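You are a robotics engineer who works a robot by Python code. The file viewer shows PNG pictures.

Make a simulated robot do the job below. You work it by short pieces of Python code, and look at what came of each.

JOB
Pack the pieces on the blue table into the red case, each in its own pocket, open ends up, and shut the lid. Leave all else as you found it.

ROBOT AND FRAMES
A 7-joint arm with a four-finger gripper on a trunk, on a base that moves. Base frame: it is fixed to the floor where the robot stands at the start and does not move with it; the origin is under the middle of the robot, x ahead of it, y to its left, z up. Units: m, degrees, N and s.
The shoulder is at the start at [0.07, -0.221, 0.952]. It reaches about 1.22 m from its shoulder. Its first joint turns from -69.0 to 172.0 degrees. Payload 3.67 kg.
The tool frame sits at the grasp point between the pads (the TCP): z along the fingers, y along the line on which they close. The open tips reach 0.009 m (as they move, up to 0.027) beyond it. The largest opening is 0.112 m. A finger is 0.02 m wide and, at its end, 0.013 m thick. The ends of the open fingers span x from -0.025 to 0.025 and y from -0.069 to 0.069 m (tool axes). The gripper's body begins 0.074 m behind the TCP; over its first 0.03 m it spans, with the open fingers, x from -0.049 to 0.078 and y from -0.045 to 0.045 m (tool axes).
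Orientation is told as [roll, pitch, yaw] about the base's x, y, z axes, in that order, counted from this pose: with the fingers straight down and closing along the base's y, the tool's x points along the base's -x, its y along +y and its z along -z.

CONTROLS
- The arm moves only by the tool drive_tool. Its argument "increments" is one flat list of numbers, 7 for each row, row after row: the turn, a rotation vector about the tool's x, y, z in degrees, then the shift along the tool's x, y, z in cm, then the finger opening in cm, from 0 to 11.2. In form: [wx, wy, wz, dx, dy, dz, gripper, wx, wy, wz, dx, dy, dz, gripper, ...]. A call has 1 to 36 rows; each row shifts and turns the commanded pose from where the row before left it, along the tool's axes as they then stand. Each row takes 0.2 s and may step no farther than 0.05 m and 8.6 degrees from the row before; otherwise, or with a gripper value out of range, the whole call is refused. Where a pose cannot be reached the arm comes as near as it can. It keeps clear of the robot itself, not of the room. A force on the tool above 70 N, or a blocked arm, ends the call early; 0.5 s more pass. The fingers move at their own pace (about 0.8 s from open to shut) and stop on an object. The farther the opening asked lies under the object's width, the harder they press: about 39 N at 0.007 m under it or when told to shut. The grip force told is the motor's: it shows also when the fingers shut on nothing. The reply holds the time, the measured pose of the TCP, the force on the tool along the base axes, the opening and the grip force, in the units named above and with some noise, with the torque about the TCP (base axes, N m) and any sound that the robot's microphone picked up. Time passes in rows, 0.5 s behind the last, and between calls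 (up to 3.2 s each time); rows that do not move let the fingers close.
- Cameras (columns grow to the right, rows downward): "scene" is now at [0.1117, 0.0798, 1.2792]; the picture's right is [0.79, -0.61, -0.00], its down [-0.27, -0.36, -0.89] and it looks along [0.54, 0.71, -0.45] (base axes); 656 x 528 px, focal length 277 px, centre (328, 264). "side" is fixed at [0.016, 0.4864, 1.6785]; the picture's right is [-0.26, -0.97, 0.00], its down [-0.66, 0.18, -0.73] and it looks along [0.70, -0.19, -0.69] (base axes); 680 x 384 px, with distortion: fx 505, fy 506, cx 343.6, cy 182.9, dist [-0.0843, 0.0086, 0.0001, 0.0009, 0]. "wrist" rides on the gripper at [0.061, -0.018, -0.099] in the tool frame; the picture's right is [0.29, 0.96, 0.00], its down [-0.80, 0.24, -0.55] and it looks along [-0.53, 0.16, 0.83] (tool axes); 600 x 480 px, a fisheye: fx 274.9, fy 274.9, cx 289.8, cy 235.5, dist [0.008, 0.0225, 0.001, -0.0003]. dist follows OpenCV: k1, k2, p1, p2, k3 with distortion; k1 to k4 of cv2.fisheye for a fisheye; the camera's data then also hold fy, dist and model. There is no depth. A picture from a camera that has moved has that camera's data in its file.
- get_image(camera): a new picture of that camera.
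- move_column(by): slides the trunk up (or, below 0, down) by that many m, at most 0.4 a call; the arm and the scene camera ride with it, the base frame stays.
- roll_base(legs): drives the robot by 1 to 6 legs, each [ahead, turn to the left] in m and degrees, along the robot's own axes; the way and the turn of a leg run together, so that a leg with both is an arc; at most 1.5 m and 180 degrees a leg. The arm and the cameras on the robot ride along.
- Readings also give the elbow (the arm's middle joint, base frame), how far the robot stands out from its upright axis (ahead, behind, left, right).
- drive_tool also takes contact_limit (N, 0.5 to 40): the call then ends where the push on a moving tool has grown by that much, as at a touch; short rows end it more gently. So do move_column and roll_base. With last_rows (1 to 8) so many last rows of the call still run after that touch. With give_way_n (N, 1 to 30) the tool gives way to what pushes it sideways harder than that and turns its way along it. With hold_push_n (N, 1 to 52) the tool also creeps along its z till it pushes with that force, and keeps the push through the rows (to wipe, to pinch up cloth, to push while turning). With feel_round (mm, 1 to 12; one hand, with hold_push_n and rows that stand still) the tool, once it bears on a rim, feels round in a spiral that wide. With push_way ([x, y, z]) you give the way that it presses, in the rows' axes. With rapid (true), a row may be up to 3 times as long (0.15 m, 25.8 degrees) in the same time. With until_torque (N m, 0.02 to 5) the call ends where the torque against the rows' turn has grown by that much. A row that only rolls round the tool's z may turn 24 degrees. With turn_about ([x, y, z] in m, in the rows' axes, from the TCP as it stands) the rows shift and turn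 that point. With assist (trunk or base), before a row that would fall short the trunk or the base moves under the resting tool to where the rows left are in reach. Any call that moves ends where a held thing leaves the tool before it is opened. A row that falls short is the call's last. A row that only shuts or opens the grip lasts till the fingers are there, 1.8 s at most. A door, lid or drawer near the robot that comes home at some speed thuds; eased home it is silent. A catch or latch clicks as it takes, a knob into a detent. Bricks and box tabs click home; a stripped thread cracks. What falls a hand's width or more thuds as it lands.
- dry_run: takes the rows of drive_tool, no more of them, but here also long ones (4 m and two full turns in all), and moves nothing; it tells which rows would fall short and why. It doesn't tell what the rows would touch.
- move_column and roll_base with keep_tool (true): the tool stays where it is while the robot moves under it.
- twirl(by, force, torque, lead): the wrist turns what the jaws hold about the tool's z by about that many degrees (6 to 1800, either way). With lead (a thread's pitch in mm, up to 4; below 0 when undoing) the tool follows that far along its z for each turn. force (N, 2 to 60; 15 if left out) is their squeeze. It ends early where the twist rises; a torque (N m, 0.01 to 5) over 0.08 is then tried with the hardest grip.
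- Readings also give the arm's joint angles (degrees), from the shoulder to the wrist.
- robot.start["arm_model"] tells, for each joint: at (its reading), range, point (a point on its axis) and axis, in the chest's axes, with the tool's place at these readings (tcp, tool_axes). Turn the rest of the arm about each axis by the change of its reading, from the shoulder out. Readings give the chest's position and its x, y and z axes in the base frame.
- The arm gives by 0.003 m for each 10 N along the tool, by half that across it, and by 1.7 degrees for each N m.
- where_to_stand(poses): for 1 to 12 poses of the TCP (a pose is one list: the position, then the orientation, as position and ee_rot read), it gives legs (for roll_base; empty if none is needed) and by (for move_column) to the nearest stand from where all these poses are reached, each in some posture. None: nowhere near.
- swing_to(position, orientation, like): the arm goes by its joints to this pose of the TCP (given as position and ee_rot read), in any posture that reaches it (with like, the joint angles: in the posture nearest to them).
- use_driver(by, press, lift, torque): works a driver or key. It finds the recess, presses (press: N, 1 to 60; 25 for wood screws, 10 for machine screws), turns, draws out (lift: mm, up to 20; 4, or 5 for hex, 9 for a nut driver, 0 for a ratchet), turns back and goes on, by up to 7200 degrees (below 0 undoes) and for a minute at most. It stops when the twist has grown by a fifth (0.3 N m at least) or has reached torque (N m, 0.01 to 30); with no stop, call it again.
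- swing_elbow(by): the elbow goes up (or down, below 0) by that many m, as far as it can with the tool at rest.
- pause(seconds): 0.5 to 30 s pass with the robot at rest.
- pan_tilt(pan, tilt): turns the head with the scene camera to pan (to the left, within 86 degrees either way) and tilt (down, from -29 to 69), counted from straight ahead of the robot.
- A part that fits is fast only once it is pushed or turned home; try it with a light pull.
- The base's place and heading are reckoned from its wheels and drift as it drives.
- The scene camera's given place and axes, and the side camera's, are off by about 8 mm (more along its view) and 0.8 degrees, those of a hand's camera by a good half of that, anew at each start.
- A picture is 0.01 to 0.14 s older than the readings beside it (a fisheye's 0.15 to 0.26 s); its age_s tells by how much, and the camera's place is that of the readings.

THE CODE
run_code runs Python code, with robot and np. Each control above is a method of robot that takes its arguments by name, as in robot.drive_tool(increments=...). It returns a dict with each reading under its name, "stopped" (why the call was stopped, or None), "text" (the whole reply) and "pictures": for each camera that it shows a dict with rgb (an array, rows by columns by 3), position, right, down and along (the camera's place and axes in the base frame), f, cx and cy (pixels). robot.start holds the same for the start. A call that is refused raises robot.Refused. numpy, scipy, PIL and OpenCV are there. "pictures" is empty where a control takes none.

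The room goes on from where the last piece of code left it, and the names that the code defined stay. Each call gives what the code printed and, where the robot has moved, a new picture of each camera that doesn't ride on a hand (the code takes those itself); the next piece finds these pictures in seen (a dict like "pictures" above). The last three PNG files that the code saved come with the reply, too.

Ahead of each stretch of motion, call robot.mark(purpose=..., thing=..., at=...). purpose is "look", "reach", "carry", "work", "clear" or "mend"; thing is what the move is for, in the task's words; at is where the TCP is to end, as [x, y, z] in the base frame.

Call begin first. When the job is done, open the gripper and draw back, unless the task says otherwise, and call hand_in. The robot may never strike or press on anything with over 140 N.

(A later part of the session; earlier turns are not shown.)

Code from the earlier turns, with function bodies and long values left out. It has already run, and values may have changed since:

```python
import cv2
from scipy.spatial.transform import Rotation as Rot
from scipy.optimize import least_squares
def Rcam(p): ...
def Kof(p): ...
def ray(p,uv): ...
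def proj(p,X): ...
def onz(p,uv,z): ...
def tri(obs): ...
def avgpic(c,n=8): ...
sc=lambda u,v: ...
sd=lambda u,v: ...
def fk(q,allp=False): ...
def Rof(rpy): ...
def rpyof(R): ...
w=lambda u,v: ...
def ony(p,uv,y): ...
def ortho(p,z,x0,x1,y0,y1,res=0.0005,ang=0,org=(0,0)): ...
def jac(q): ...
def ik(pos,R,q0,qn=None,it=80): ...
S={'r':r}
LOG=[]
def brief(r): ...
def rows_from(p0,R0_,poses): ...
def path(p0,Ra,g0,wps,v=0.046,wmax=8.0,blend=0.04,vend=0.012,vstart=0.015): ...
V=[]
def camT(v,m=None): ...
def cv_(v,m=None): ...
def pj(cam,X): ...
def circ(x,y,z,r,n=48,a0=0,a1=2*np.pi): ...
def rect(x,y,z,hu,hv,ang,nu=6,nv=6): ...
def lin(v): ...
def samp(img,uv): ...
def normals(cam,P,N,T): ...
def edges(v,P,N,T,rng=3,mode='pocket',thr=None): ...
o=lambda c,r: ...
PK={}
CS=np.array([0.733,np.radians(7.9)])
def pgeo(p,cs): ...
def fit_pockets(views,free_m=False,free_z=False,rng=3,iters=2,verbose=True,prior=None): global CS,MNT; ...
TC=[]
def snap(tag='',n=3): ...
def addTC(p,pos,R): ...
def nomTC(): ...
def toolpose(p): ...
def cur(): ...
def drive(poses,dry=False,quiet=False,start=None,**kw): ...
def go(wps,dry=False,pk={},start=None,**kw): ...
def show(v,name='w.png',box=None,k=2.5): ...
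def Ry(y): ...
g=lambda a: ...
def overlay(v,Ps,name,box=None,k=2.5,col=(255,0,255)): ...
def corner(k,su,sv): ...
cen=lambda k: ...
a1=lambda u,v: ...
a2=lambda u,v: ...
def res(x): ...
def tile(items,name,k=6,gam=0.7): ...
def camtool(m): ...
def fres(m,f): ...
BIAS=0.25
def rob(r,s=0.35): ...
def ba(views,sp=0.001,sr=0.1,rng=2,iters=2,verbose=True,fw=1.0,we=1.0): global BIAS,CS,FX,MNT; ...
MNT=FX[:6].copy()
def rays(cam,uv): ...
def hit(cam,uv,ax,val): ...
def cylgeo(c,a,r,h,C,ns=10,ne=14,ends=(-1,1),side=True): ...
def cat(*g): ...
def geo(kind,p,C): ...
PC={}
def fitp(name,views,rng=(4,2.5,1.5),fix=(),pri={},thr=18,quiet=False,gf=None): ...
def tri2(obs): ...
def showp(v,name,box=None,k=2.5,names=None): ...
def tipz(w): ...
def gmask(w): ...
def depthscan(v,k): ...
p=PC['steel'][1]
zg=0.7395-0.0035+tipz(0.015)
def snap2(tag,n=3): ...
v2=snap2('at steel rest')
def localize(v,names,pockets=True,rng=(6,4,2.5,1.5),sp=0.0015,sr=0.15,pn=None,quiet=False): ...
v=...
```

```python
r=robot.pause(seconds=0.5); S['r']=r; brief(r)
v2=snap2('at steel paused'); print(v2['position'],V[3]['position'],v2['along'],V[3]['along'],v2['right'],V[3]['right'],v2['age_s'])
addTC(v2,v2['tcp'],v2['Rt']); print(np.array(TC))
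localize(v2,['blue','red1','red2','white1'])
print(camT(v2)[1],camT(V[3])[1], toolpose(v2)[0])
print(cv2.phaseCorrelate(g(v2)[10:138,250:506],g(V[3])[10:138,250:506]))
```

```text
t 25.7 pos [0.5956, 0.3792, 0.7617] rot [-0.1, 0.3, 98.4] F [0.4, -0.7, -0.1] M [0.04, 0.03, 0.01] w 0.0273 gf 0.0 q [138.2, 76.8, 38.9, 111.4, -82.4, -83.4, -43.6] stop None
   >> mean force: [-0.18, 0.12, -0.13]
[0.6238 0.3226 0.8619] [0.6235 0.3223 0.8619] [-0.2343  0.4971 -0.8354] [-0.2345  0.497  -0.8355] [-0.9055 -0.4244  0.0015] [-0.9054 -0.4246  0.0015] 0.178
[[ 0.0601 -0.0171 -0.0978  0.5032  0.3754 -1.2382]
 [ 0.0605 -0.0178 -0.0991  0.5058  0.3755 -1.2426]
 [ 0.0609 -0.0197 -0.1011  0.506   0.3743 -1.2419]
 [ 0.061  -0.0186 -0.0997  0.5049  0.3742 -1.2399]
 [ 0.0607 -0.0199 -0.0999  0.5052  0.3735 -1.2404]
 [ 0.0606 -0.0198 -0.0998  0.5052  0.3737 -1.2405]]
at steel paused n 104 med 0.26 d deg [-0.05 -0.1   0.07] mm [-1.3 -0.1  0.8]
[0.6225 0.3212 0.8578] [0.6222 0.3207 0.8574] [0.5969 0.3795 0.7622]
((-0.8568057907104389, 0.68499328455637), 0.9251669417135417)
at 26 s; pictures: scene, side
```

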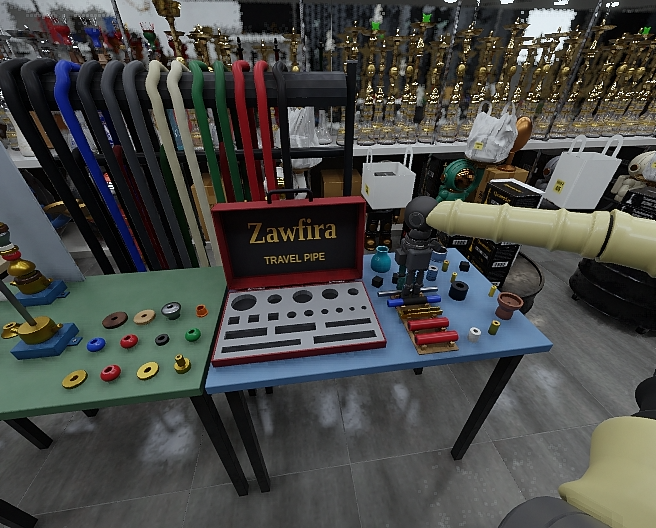

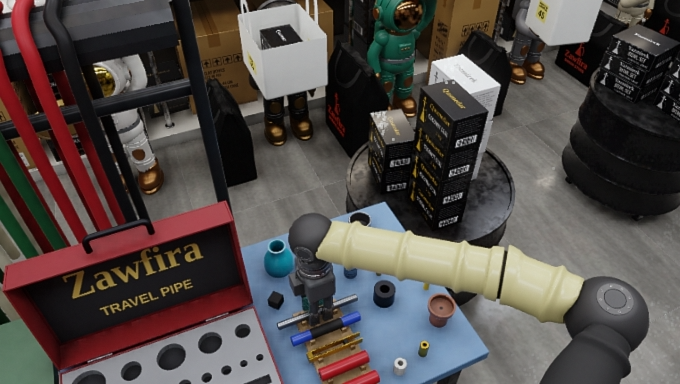

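```python
V[3]=V.pop(); V[3]['tag']='at steel'
def truetool(v):
    Rn,pos=camT(v); Rc,tc=camtool(MNT); R=Rn.T@Rc; return pos-R@tc,R
print(truetool(V[3])[0],rpyof(truetool(V[3])[1]))
PC['steel'][1][2:5]=[.7395,.008,.09]; fitp('steel',V,rng=(1.5,1.2),pri={3:(.008,.00003)})
def grip(g_,n=1):
    r=robot.drive_tool(increments=[0,0,0,0,0,0,g_*100]*n); S['r']=r; S['g']=g_; brief(r); return r
robot.mark(purpose='reach',thing='steel tube',at=list(truetool(V[3])[0]))
grip(0.011)
v=snap2('held steel'); v['d']=V[3]['d'].copy(); localize(v,['blue','red1','red2','white1'],rng=(3,2,1.5)); print(toolpose(v)[0],truetool(v)[0])
showp(v,'w1.png',(200,0,450,350),4,names=['steel'])
```

```text
[0.5954 0.3795 0.7631] [ 0.0175  0.2586 98.3418]
steel [596.2 377.9 739.1   8.   89.2 144.8] [(45, 0.27), (45, 0.13), (44, 0.26), (18, 0.16)]
t 26.4 pos [0.5954, 0.3794, 0.7621] rot [-0.1, 0.2, 98.4] F [1.1, 0.0, 2.2] M [-0.01, -0.03, 0.0] w 0.0162 gf 25.2 q [138.3, 76.9, 38.9, 111.4, -82.4, -83.4, -43.6] stop None
   >> mean force: [0.07, 0.43, 0.68]
   >> joints allow a turn about the tool's z of: [210.0, -120.0]
held steel n 107 med 0.27 d deg [-0.06 -0.13  0.07] mm [-0.9  0.1  0.7]
[0.5966 0.3797 0.7627] [0.5956 0.3799 0.7635]
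at 26 s; pictures: scene, side, w1.png
```

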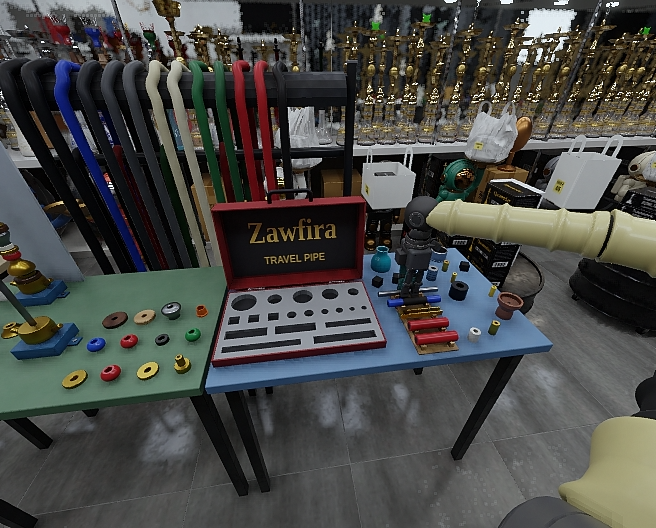

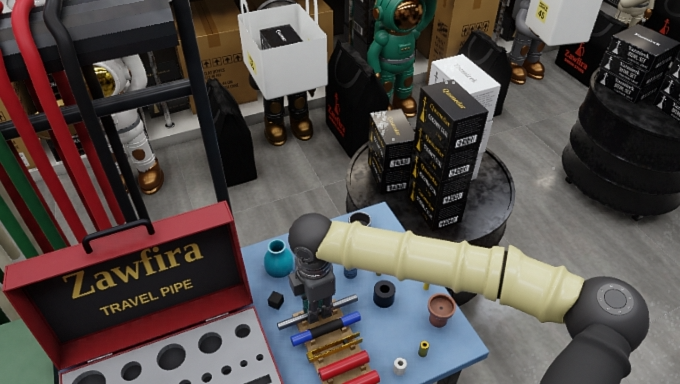

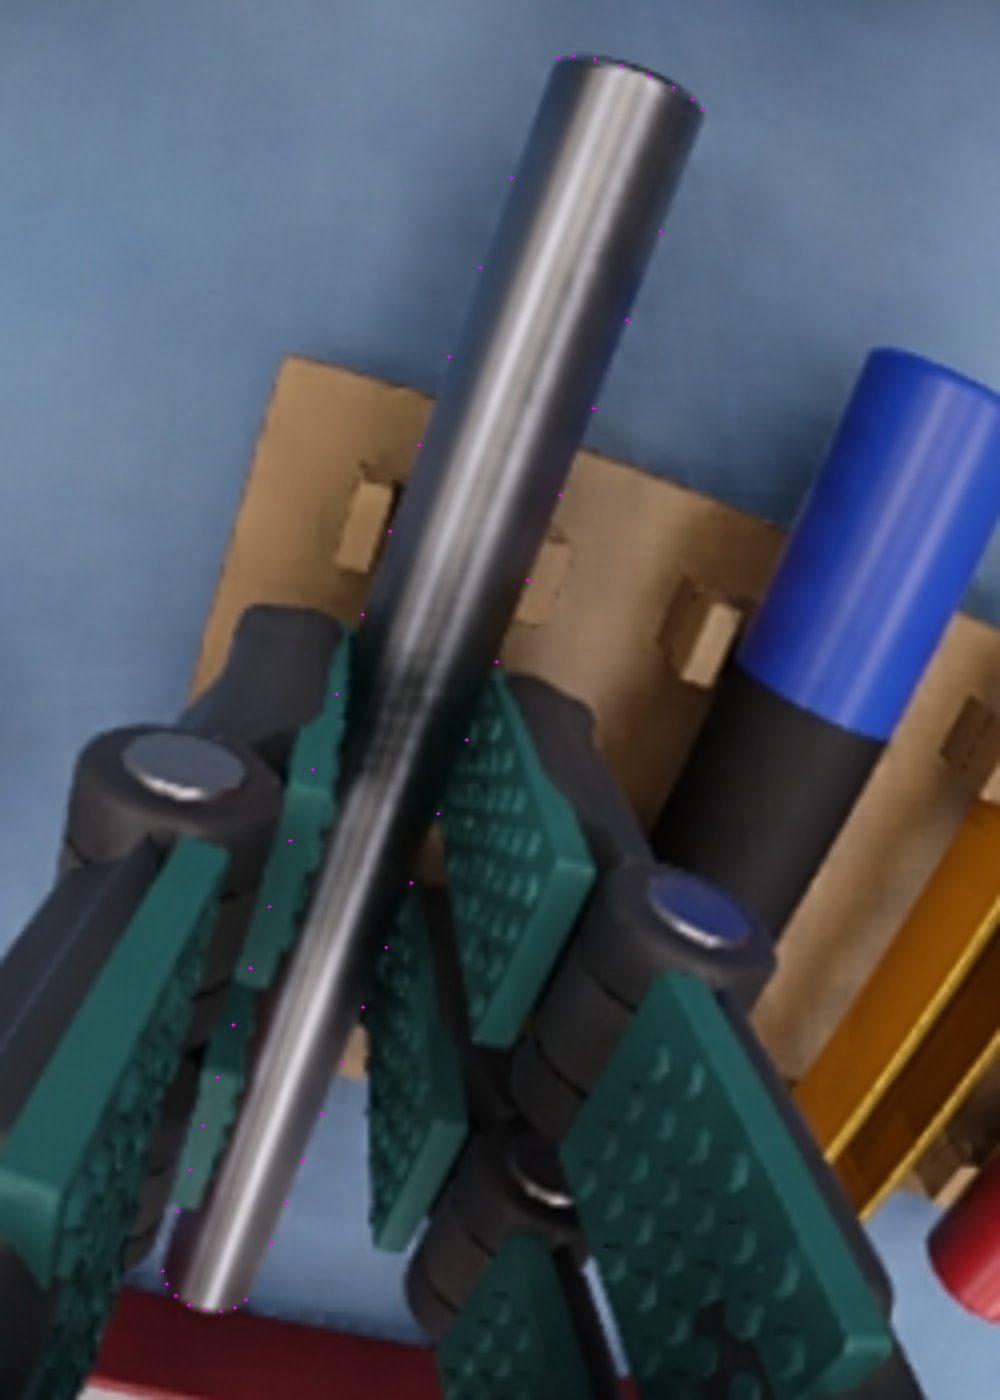

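```python
def totool(v,X): p,R=truetool(v); return (np.array(X)-p)@R
def hold_lie(name,v):
    p=fitp(name,[v],rng=(3,2,1.5),fix=(2,3,4)); a=np.array([-np.sin(p[5]),np.cos(p[5]),0]); R=truetool(v)[1]
    H=dict(name=name,c=totool(v,p[:3]),a=a@R,r=p[3],h=p[4]); print('in hand mm',H['c']*1000,H['a']); return H
PC['steel'][1][4]=.0895
H=hold_lie('steel',V[-1])
def pose_lie(H,k,zc):
    """tool pose that puts the held bar along slot k with its middle at height zc"""
    vdir=np.array([-np.sin(CS[1]),np.cos(CS[1]),0]); R=Ry(90+np.degrees(CS[1])); a=R@H['a']; a=a*np.sign(a@vdir)
    R=Rot.from_rotvec(np.cross(a,vdir)).as_matrix()@R
    return np.r_[PK[k][:2],zc]-R@H['c'],R
P,R=pose_lie(H,'B1',CS[0]+.008+.007); p0,_=cur(); print(P,rpyof(R))
wp=[(p0+[0,0,.06],R,S['g']),(P+[0,0,.05],R,S['g']),(P,R,S['g'])]
go(wp,dry=True)
robot.mark(purpose='carry',thing='steel tube',at=list(P-[0,0,.012]))
go(wp,pk=dict(vend=.004)); v=snap2('over B1'); localize(v,[]); print(toolpose(v)[0],truetool(v)[0],rpyof(truetool(v)[1]))
def heldgeo(H,v):
    p,R=truetool(v); return cylgeo(p+R@H['c'],R@H['a'],H['r'],H['h'],camT(v)[1],16,8)
overlay(v,[pgeo(PK[k],CS)[0] for k in PK]+[heldgeo(H,v)[0]],'w1.png')
```

```text
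steel [596.2 378.3 739.1   8.   89.5 142. ] [(25, 0.23)]
in hand mm [ 1.5902 -0.3968 24.4314] [-1.     -0.004  -0.0036]
[0.3918 0.766  0.7828] [ 0.0004  0.2063 98.5028]
14 rows: every row is in reach
t 29.7 pos [0.3923, 0.7672, 0.7824] rot [-0.1, 0.2, 98.4] F [0.3, 0.0, -0.5] M [0.0, 0.0, 0.02] w 0.0158 gf 25.1 q [126.7, 34.4, 53.5, 121.7, -69.8, -64.5, -0.2] stop None
   >> joints allow a turn about the tool's z of: [240.0, -170.0]
   rows 14 at [0.3934 0.7687 0.7828] err mm [1.6 2.6 0. ] deg [ 0.01 -0.05  0.01]
over B1 n 186 med 0.13 d deg [ 0.19 -0.07  0.15] mm [-0.2  0.3  1.3]
[0.3934 0.7687 0.7828] [0.3932 0.7687 0.784 ] [ 0.0482  0.3789 98.3566]
at 30 s; pictures: scene, side, w1.png
```

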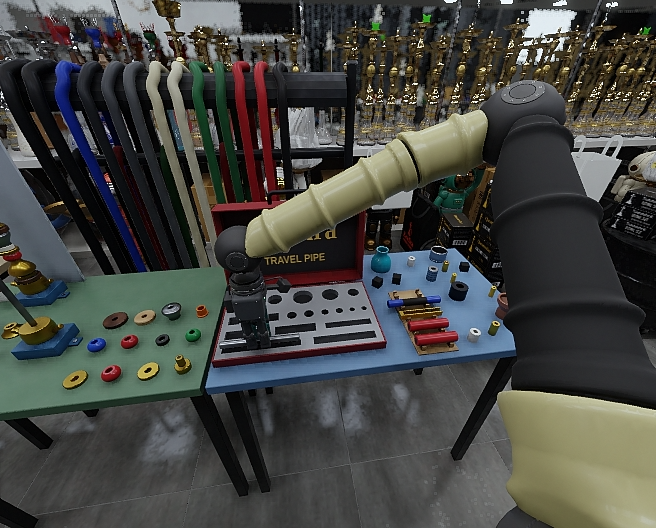

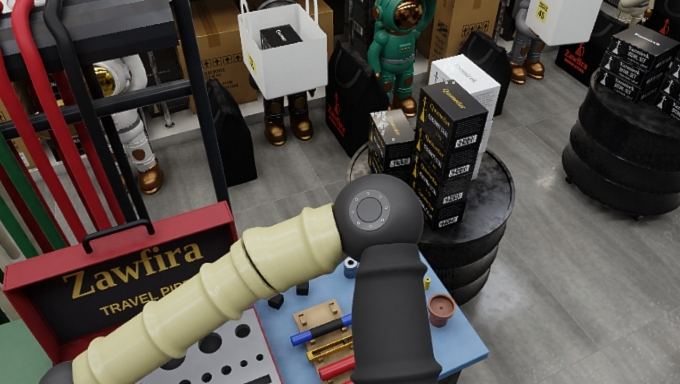

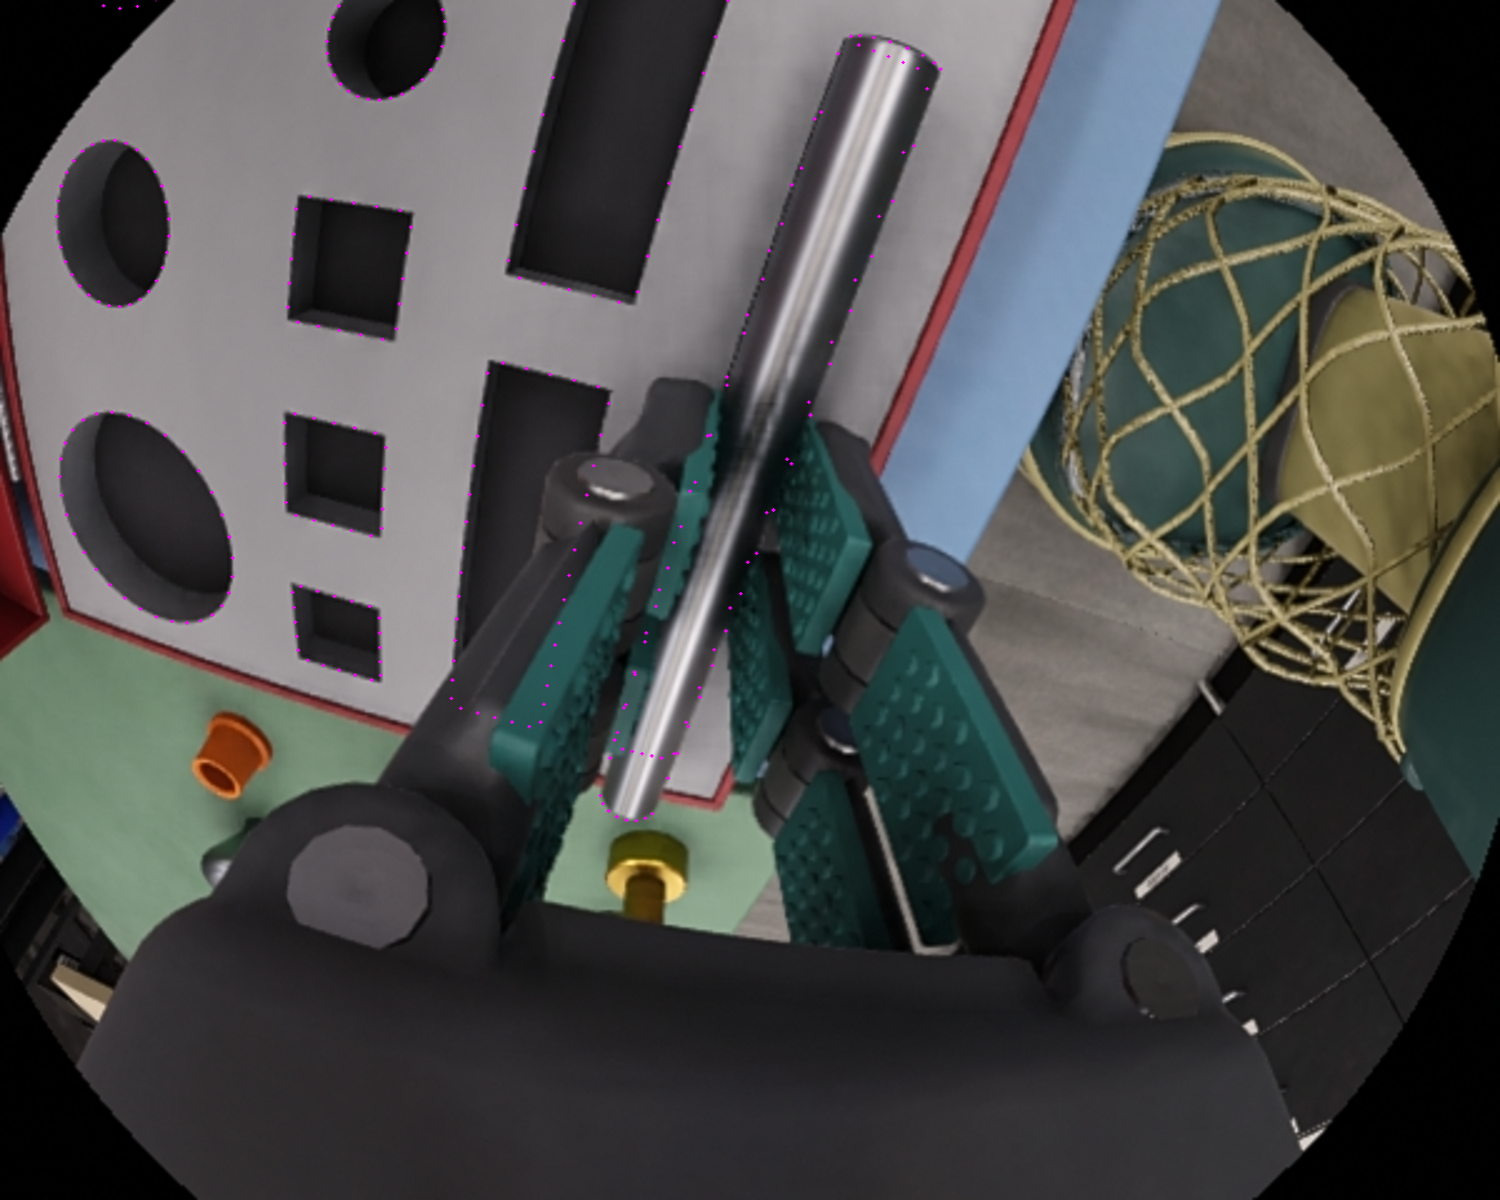

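```python
VB=[V[0],V[1],V[2],V[-1]]
from scipy.sparse import lil_matrix
ba(VB,sp=0.001,sr=0.12)
def rehold_lie(H,v):
    """refit the held bar in the tool frame"""
    pt,R=truetool(v); a0=H['a']*np.sign(H['a'][0])
    def gf(p,C):
        a=np.array([1,p[3],p[4]]);a/=np.linalg.norm(a); return cylgeo(pt+R@p[:3],R@a,H['r'],p[5],C,16,10)
    PC['_h']=('x',np.r_[H['c'],a0[1],a0[2],H['h']]); p=fitp('_h',[v],rng=(2,1.5),gf=gf,pri={2:(H['c'][2],.0003),4:(a0[2],.002),5:(H['h'],.0003)}); del PC['_h']
    a=np.array([1,p[3],p[4]]); return dict(H,c=p[:3].copy(),a=a/np.linalg.norm(a))
v=V[-1]; H=rehold_lie(H,v)
def report(H,v,k):
    pt,R=truetool(v); c=pt+R@H['c']; u=np.array([np.cos(CS[1]),np.sin(CS[1])]); d=c[:2]-PK[k][:2]; a=R@H['a']
    print('held vs',k,': du %.2f dv %.2f mm, middle over foam %.1f mm'%(d@u*1000,d@[-u[1],u[0]]*1000,(c[2]-CS[0])*1000),'axis',np.round([a[:2]@u,a[:2]@[-u[1],u[0]],a[2]],4))
report(H,v,'B1')
P,R=pose_lie(H,'B1',CS[0]+.008+.0012); st=truetool(v)
drive([(st[0]+(P-st[0])*[1,1,.6],R,S['g']),(P,R,S['g'])],start=st)
v=snap2('rim B1'); v['d']=V[-2]['d'].copy(); localize(v,[],rng=(3,2,1.5)); report(H,v,'B1'); print(toolpose(v)[0],truetool(v)[0])
```

```text
stand            n=601 rms=0.11 d deg [0.12 0.01 0.06] mm [-0.2 -0.7  0.6]
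way1             n=278 rms=0.14 d deg [-0.04  0.01 -0.12] mm [ 0.4  0.1 -0.5]
pre steel rest   n=178 rms=0.14 d deg [-0.02 -0.05 -0.02] mm [ 0.1  0.5 -0.5]
over B1          n=186 rms=0.12 d deg [0.09 0.03 0.13] mm [-0.2  0.1  0.4]
cost 82.9598651263638 MNT deg [0.2438 0.168  0.5893] mm [ 0.9465 -3.6159  3.5554] cam in tool [ 0.062  -0.0179 -0.0944] foam z 0.743055171264436 ang 8.315097693176563 bias -0.0061392973284388076 fing rms 0.4711059884557796 [24.816   5.1768 44.067  22.3576 27.5294  0.0966  0.3398  0.1749  1.5076]
P1 [0.543  0.8444] size mm [69.3] uv [ 68.1 324.4]
P2 [0.5571 0.7618] size mm [40.6] uv [ 70.  240.6]
P3 [0.5685 0.6836] size mm [57.5] uv [ 70.  161.6]
P4 [0.5799 0.6057] size mm [48.7] uv [70.  82.8]
P5 [0.5897 0.5384] size mm [32.7] uv [70.  14.9]
s1 [0.4945 0.7063] size mm [25.7] uv [  0.1 194.7]
s2 [0.5011 0.6619] size mm [25.7] uv [  0.2 149.8]
s3 [0.5072 0.6193] size mm [20.] uv [  0.1 106.9]
s4 [0.5128 0.5808] size mm [20.1] uv [ 0.1 67.9]
s5 [0.5178 0.5462] size mm [14.9] uv [ 0.1 33. ]
s6 [0.5226 0.5136] size mm [14.9] uv [0. 0.]
c1 [0.4732 0.8522] size mm [27.8 27.8] uv [  0.2 342.2]
c2 [0.4804 0.803 ] size mm [27.8 27.8] uv [  0.2 292.4]
c3 [0.4876 0.7537] size mm [27.9 27.8] uv [  0.1 242.6]
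A1 [0.4299 0.8098] size mm [ 26.9 101.7] uv [-48.8 306.5]
A2 [0.4472 0.6914] size mm [ 26.8 101.6] uv [-48.8 186.8]
A3 [0.4665 0.5589] size mm [ 18.8 117.6] uv [-48.9  53. ]
B1 [0.3922 0.7641] size mm [ 18.2 181.4] uv [-92.8 266.7]
B2 [0.4205 0.5695] size mm [ 22.8 151.7] uv [-92.9  70.1]
_h [ 1.6 -0.3 24.4  2.8  3.3 89.4] [(25, 0.21)]
held vs B1 : du 2.15 dv 2.68 mm, middle over foam 15.7 mm axis [-0.0017 -1.      0.0019]
t 30.3 pos [0.3908, 0.765, 0.7778] rot [-0.1, 0.2, 98.4] F [0.2, -0.3, -0.5] M [0.05, -0.01, 0.0] w 0.0158 gf 25.6 q [126.6, 34.5, 53.0, 122.3, -70.4, -64.0, 0.3] stop None
   >> joints allow a turn about the tool's z of: [240.0, -170.0]
   rows 2 at [0.3903 0.7658 0.778 ] err mm [-1.4  0.1  1.4] deg [ 0.   -0.1  -0.01]
rim B1 n 182 med 0.07 d deg [0.03 0.04 0.1 ] mm [ 1.4 -0.9  0.9]
held vs B1 : du 0.13 dv -0.84 mm, middle over foam 11.5 mm axis [-0.002  -1.      0.0008]
[0.3903 0.7658 0.778 ] [0.3919 0.7649 0.7789]
at 30 s; pictures: scene, side
```

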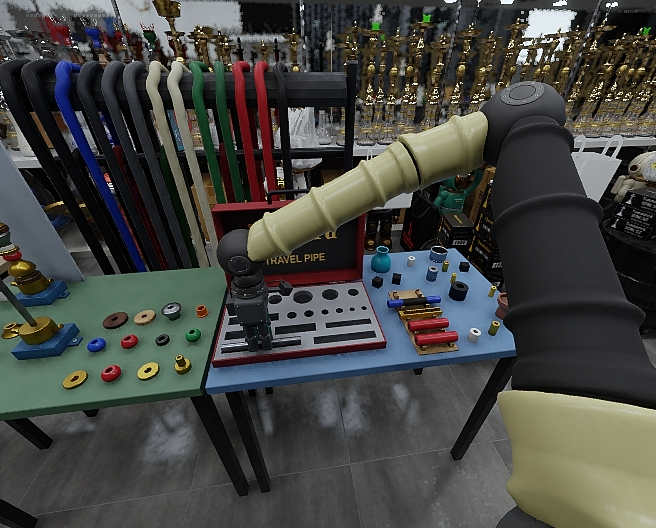

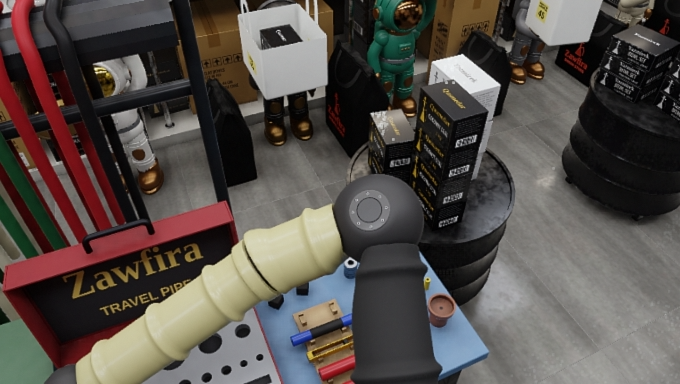

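```python
st=truetool(v); vd=np.array([-np.sin(CS[1]),np.cos(CS[1]),0]); ud=np.array([np.cos(CS[1]),np.sin(CS[1]),0])
P0=st[0]+vd*0.0005
drive([(P0-[0,0,z],st[1],S['g']) for z in (.002,.004,.006,.008,.0095)],start=st,contact_limit=3)
v=snap2('in B1'); v['d']=V[-2]['d'].copy(); localize(v,[],rng=(4,2,1.5)); H2=rehold_lie(H,v); report(H2,v,'B1'); print(toolpose(v)[0],truetool(v)[0])
show(v,'w1.png',(200,0,450,350),4)
```

```text
t 31.4 pos [0.3916, 0.7665, 0.7757] rot [0.0, 0.2, 98.4] F [-0.2, 0.4, -0.3] M [-0.03, -0.01, 0.01] w 0.0158 gf 24.8 q [126.5, 34.4, 52.8, 122.3, -70.5, -63.7, 0.3] stop stopped in row 3: the force on the tool changed by as much as was asked; the commanded pose now lies on the row's line, as far along as the tool got
   >> joints allow a turn about the tool's z of: [240.0, -170.0]
   >> stopped in row 3: the force on the tool changed by as much as was asked; the commanded pose now lies on the row's line, as far along as the tool got
   rows 5 at [0.3917 0.7658 0.7751] err mm [-0.1  0.5  5.7] deg [0.03 0.11 0.15]
in B1 n 183 med 0.07 d deg [0.05 0.06 0.15] mm [-0.6 -1.4 -0.2]
_h [ 1.4 -0.2 24.3  2.9  3.4 89.6] [(26, 0.07)]
held vs B1 : du -0.51 dv -1.12 mm, middle over foam 7.4 mm axis [-0.0022 -1.      0.0009]
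[0.3917 0.7658 0.7751] [0.3914 0.7644 0.7748]
at 31 s; pictures: scene, side, w1.png
```

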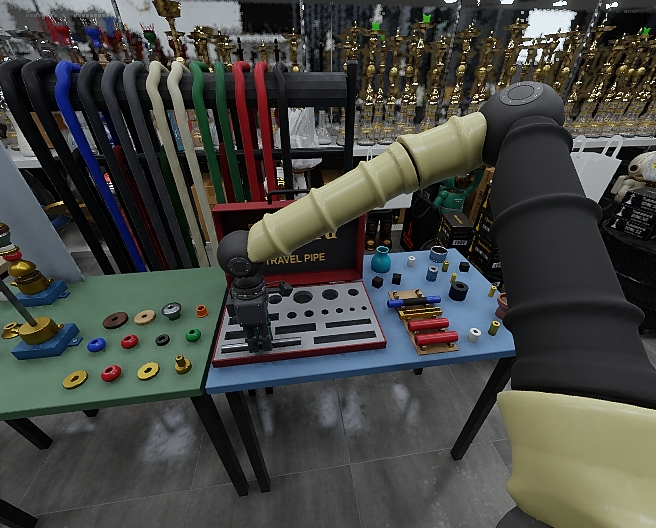

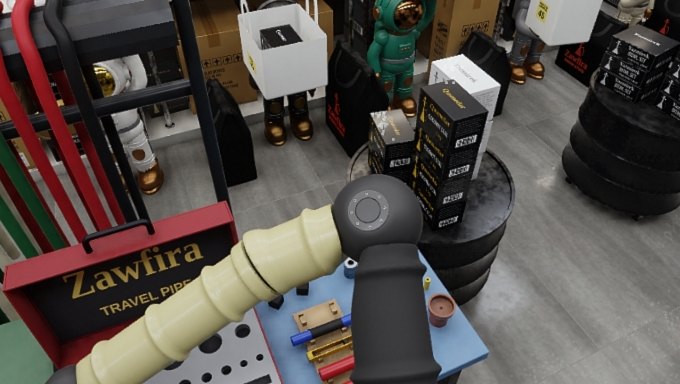

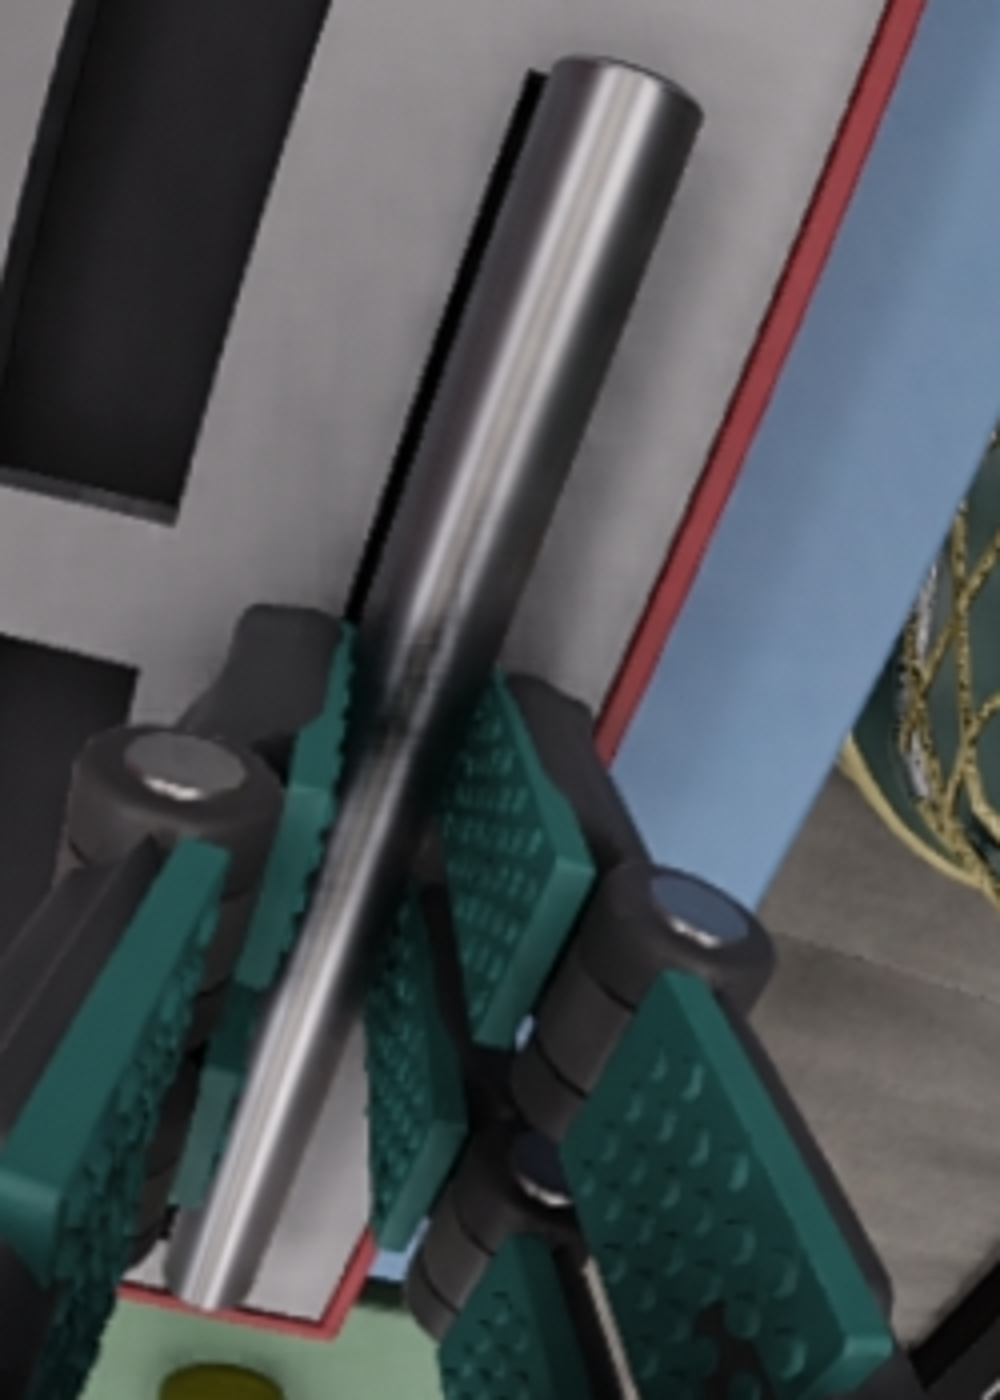

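```python
H=H2; st=truetool(v); P0=st[0]+ud*0.0004
drive([(P0+vd*a-[0,0,z],st[1],S['g']) for a,z in ((.0008,-.0003),(.0014,-.0002),(.0014,.0007),(.0013,.002),(.0012,.004),(.0012,.0058))],start=st,contact_limit=5)
v=snap2('in B1 b'); v['d']=V[-2]['d'].copy(); localize(v,[],rng=(4,2,1.5)); H2=rehold_lie(H,v); report(H2,v,'B1'); print(toolpose(v)[0],truetool(v)[0])
show(v,'w1.png',(200,0,450,350),3)
```

```text
t 33.3 pos [0.3903, 0.766, 0.7706] rot [0.0, 0.1, 98.5] F [-0.7, 0.0, 0.1] M [0.07, 0.02, 0.02] w 0.0158 gf 24.8 q [126.3, 34.2, 52.5, 122.2, -70.7, -63.3, 0.4] stop stopped in row 6: the force on the tool changed by as much as was asked; the commanded pose now lies on the row's line, as far along as the tool got
   >> joints allow a turn about the tool's z of: [240.0, -170.0]
   >> stopped in row 6: the force on the tool changed by as much as was asked; the commanded pose now lies on the row's line, as far along as the tool got
   rows 6 at [0.3922 0.7661 0.771 ] err mm [0.6 0.5 2.1] deg [0.08 0.01 0.04]
in B1 b n 183 med 0.07 d deg [-0.    0.03 -0.02] mm [-0.6 -0.6 -0.1]
_h [ 1.8 -0.3 24.4  3.3  3.1 89.4] [(27, 0.12)]
held vs B1 : du 0.02 dv -0.32 mm, middle over foam 3.5 mm axis [-0.0016 -1.     -0.0002]
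[0.3922 0.7661 0.771 ] [0.3916 0.7656 0.7709]
at 33 s; pictures: scene, side, w1.png
```

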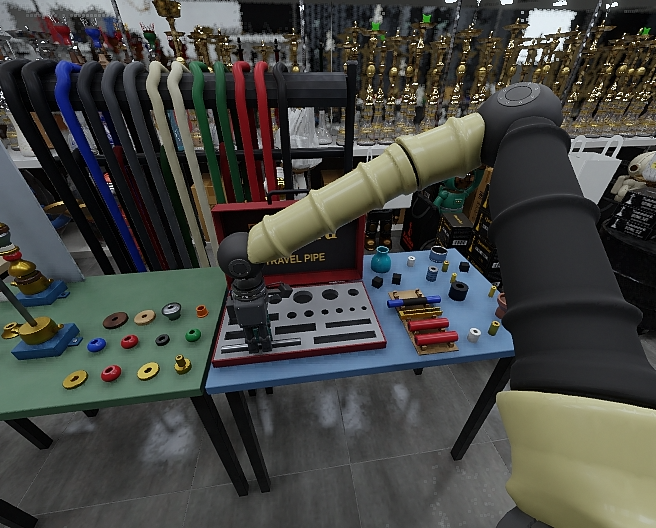

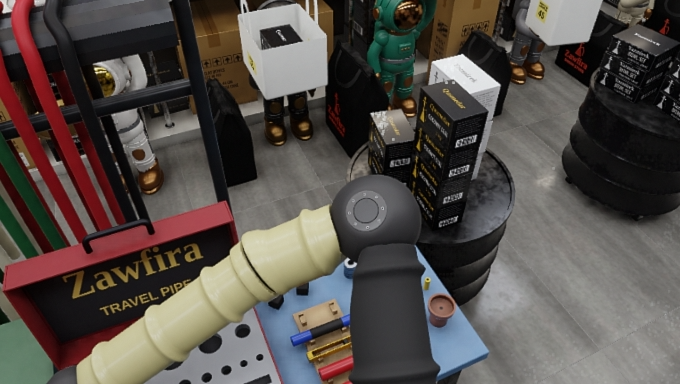

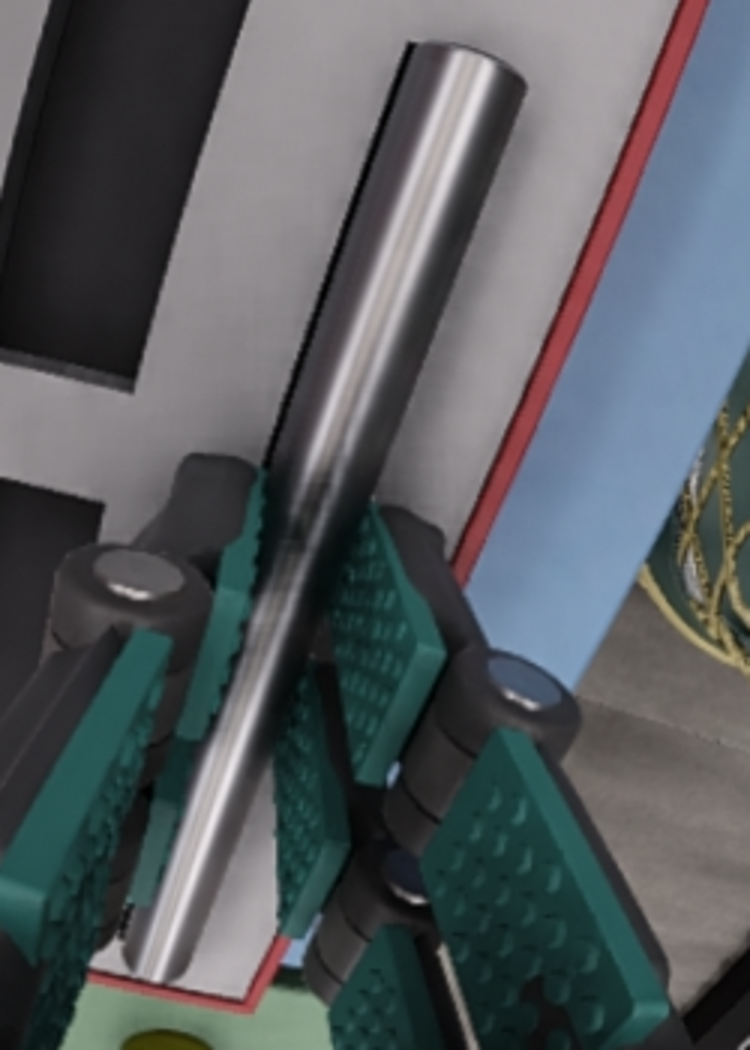

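```python
def T_(p,R): T=np.eye(4);T[:3,:3]=R;T[:3,3]=p; return T
C=T_([0.8879,-0.3702,1.0194],Rof([0,0,0]))@np.linalg.inv(T_([0.8879,-0.3705,1.0194],Rof([0.1,0,0])))@T_([0.6,-0.28,1.05],Rof([0,0,-8]))
C=T_([-0.1863,0.5862,0],Rot.from_euler('z',25.34,degrees=True).as_matrix())@C
print('after base',C[:3,3],rpyof(C[:3,:3]),truetool(V[0])[0],rpyof(truetool(V[0])[1]))
print([v['tag'] for v in V])
for L,vi in zip(LOG[1:],[1,2,3,5,6,7,8]):
    C=C@np.linalg.inv(T_(*L['start']))@T_(*L['goal'][:2]); t=truetool(V[vi])
    print(V[vi]['tag'].ljust(15),'true-cmd',np.round((t[0]-C[:3,3])*1000,1),np.round(rpyof(t[1])-rpyof(C[:3,:3]),2),'read-cmd',np.round((L['r']['position']-C[:3,3])*1000,1),np.round(L['r']['ee_rot']-rpyof(C[:3,:3]),2),'cam-cmd',np.round((L['got'][0]-C[:3,3])*1000,1),np.round(rpyof(L['got'][1])-rpyof(C[:3,:3]),2))
print(rpyof(C[:3,:3]))
```

```text
after base [0.4757 0.5903 1.0498] [-0.099  -0.0139 17.34  ] [0.479  0.5902 1.0498] [-0.2807 -0.132  16.9911]
['stand', 'way1', 'pre steel rest', 'at steel', 'held steel', 'over B1', 'rim B1', 'in B1', 'in B1 b']
way1            true-cmd [ 3.2 -3.1 -0.6] [ 0.12  0.06 -0.13] read-cmd [ 2.3 -2.6 -1.9] [ 0.04  0.11 -0.16] cam-cmd [ 3.3 -3.7  0.1] [ 0.11  0.12 -0.19]
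pre steel rest  true-cmd [ 0.5 -4.  -0. ] [-0.09 -0.24 -0.27] read-cmd [ 0.5 -4.1  0.1] [-0.14 -0.22 -0.29] cam-cmd [ 0.9 -4.3  0.6] [-0.13 -0.2  -0.24]
at steel        true-cmd [ 1.2 -2.6  0.5] [-0.11  0.06 -0.16] read-cmd [ 1.1 -3.1 -0.9] [-0.23  0.11 -0.07] cam-cmd [ 2.6 -2.7 -0.2] [-0.2   0.14 -0.04]
over B1         true-cmd [ 4.1  0.6 -0.7] [-0.29  0.17 -0.18] read-cmd [ 3.2 -0.9 -1.5] [-0.34  0.08 -0.15] cam-cmd [ 4.3  0.5 -1. ] [-0.29  0.08 -0.04]
rim B1          true-cmd [ 4.3 -0.2  1.5] [-0.43  0.22 -0.29] read-cmd [ 3.4 -0.1  0.4] [-0.41  0.19 -0.25] cam-cmd [2.9 0.7 0.6] [-0.41  0.19 -0.18]
in B1           true-cmd [ 4.  -1.2  6.9] [-0.38  0.23 -0.28] read-cmd [4.4 0.9 7.8] [-0.31  0.19 -0.25] cam-cmd [4.5 0.2 7.2] [-0.33  0.18 -0.14]
in B1 b         true-cmd [ 4.2 -1.3  8.9] [-0.41  0.15 -0.24] read-cmd [ 2.9 -0.9  8.5] [-0.31  0.09 -0.15] cam-cmd [ 4.8 -0.8  9. ] [-0.39  0.15 -0.25]
[ 0.3065  0.0083 98.646 ]
at 33 s; pictures: none, as the robot has not moved
```

```python
ES=[]
Cc=T_([0.8879,-0.3702,1.0194],Rof([0,0,0]))@np.linalg.inv(T_([0.8879,-0.3705,1.0194],Rof([0.1,0,0])))@T_([0.6,-0.28,1.05],Rof([0,0,-8]))
Cc=T_([-0.1863,0.5862,0],Rot.from_euler('z',25.34,degrees=True).as_matrix())@Cc
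def addES(t,Cm): ES.append((t[0].copy(),rpyof(t[1])[2],t[0]-Cm[0],Rot.from_matrix(t[1]@Cm[1].T).as_rotvec()))
addES(truetool(V[0]),(Cc[:3,3],Cc[:3,:3]))
for L,vi in zip(LOG[1:6],[1,2,3,5,6]):
    Cc=Cc@np.linalg.inv(T_(*L['start']))@T_(*L['goal'][:2]); addES(truetool(V[vi]),(Cc[:3,3].copy(),Cc[:3,:3].copy()))
Cp=C[:3,3].copy(); Cp[2]=truetool(V[-1])[0][2]-0.0005; S['C']=(Cp,Rot.from_matrix(C[:3,:3]).as_matrix())
def predict(P,R):
    y=rpyof(R)[2]; n=len(ES); W_=np.array([(0.85**((n-1-i)/6))/(0.02**2+np.sum((e[0]-P)**2)+((e[1]-y)/900)**2)**2 for i,e in enumerate(ES)]); W_/=W_.sum()
    return W_@np.array([e[2] for e in ES]),W_@np.array([e[3] for e in ES])
def tocmd(P,R):
    e,w_=predict(np.array(P,float),R); return np.array(P,float)-e,Rot.from_rotvec(-w_).as_matrix()@R
def brief(r):
    print('t',r['time'],'pos',r['position'],'rot',r['ee_rot'],'F',r['contact_force'],'M',r['moment'],'w',r['width'],'gf',r['gripper_force'],'q',r['joint angles'],'elbow',r['elbow'])
    for l in r['text'].split('\n'):
        if l.split(':')[0] not in ('time','position','ee_rot','contact_force','moment','width','gripper_force','joint angles','elbow','trunk travel left (down, up)','robot x, y, heading','stands out','chest position','chest axes','head pan, tilt',"joints allow a turn about the tool's z of"): print('   >>',l)
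import re
def run(poses,dry=False,**kw):
    inc=rows_from(*S['C'],poses)
    if dry:
        r=robot.dry_run(increments=inc); print(len(poses),'rows:',r['text']); return r
    z0=S['C'][0][2]; r=robot.drive_tool(increments=inc,**kw); S['r']=r; brief(r); k=len(poses)-1; S['zfix']=False
    if r['stopped']:
        m=re.search(r'row (\d+)',r['stopped']); k=int(m.group(1))-1 if m else k; S['zfix']=True
    S['C']=(poses[k][0].copy(),poses[k][1]); S['g']=poses[k][2]
    if S['zfix']: S['C'][0][2]=r['position'][2]-predict(*S['C'])[0][2]
    pw=robot.get_image(camera='wrist')['pictures']['wrist']; addTC(pw,np.array(r['position']),Rof(r['ee_rot']))
    LOG.append(dict(C=(S['C'][0].copy(),S['C'][1]),r={k:v for k,v in r.items() if k!='pictures'})); return r
_nom=nomTC(); nomTC=lambda:_nom     # keep the nominal mount fixed from here on
def up(dz,g_=None,v_=None): return ('cmd',S['C'][0]+[0,0,dz],S['C'][1],S['g'] if g_ is None else g_)
def move(wps,pre=[],dry=False,pk={},**kw):
    W_=[w_[1:] if isinstance(w_[0],str) else (*tocmd(w_[0],w_[1]),*w_[2:]) for w_ in wps]
    p,R=(pre[-1][:2] if pre else S['C']); k=dict(vend=.004); k.update(pk)
    rows=list(pre)+path(p,R,S['g'],W_,**k)
    d=robot.dry_run(increments=rows_from(*S['C'],rows))['text']
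    if dry or 'every row is in reach' not in d: print(len(rows),'rows:',d); assert dry,'not in reach'; return
    return run(rows,**kw)
def look(tag,names=[],pockets=True,rng=(6,4,2.5,1.5),es=True):
    v=snap2(tag); r=S['r']
    # start from the mean of the two noisy pose sources
    v['d']=np.zeros(6); v['d'][3:]=(np.array(r['position'])-toolpose(v)[0])*.5
    if names or pockets: localize(v,names,pockets,rng=rng,pn=[k for k in PK if k not in FILLED])
    t=truetool(v)
    if S.get('zfix'): S['C'][0][2]=t[0][2]-predict(*t)[0][2]; S['zfix']=False
    elif es: addES(t,S['C'])
    print('   true',t[0],np.round(rpyof(t[1]),2),'true-cmd',np.round((t[0]-S['C'][0])*1000,1)); S['v']=v; return v
FILLED={'B1'}
def rel(v,P,R):
    """commanded pose that should bring the true tool to P,R"""
    t=truetool(v); return S['C'][0]+(P-t[0]),R@t[1].T@S['C'][1]
def release(g_): return [(S['C'][0]+[0,0,.0003],S['C'][1],g_)]*2
p=PC['blue'][1]; zg=p[2]-.003+tipz(.021); Rg=Ry(90+np.degrees(p[5]))
robot.mark(purpose='clear',thing='steel tube',at=list(truetool(V[-1])[0]+[0,0,.03]))
grip(0.026)
robot.mark(purpose='reach',thing='blue handle',at=[p[0],p[1],zg])
move([up(.055),([p[0],p[1],zg+.06],Rg,.033),([p[0],p[1],zg+.02],Rg,.033)])
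v=look('pre blue',['blue','red1','red2']); showp(v,'w1.png',names=['blue','red1','red2'])
```

```text
t 33.8 pos [0.3921, 0.7674, 0.7714] rot [0.0, 0.1, 98.5] F [-0.7, -0.9, 1.6] M [0.01, -0.02, 0.03] w 0.0264 gf 0.2 q [126.3, 34.2, 52.6, 122.2, -70.7, -63.2, 0.3] elbow [0.4239, 0.3347, 1.1991]
   >> mean force: [-0.56, -0.04, 1.77]
t 37.7 pos [0.5517, 0.3722, 0.7854] rot [0.1, 0.0, 98.5] F [-0.7, -1.1, 0.5] M [-0.02, 0.02, 0.03] w 0.0334 gf 0.0 q [143.9, 81.7, 38.3, 117.0, -83.2, -88.7, -41.1] elbow [0.2655, -0.0145, 1.0143]
pre blue n 138 med 0.15 d deg [ 0.05 -0.06 -0.03] mm [ 0.3 -0.6 -0.5]
   true [0.5528 0.372  0.7861] [-0.01  0.11 98.57] true-cmd [ 2.1 -2.5  0.6]
at 38 s; pictures: scene, side, w1.png
```

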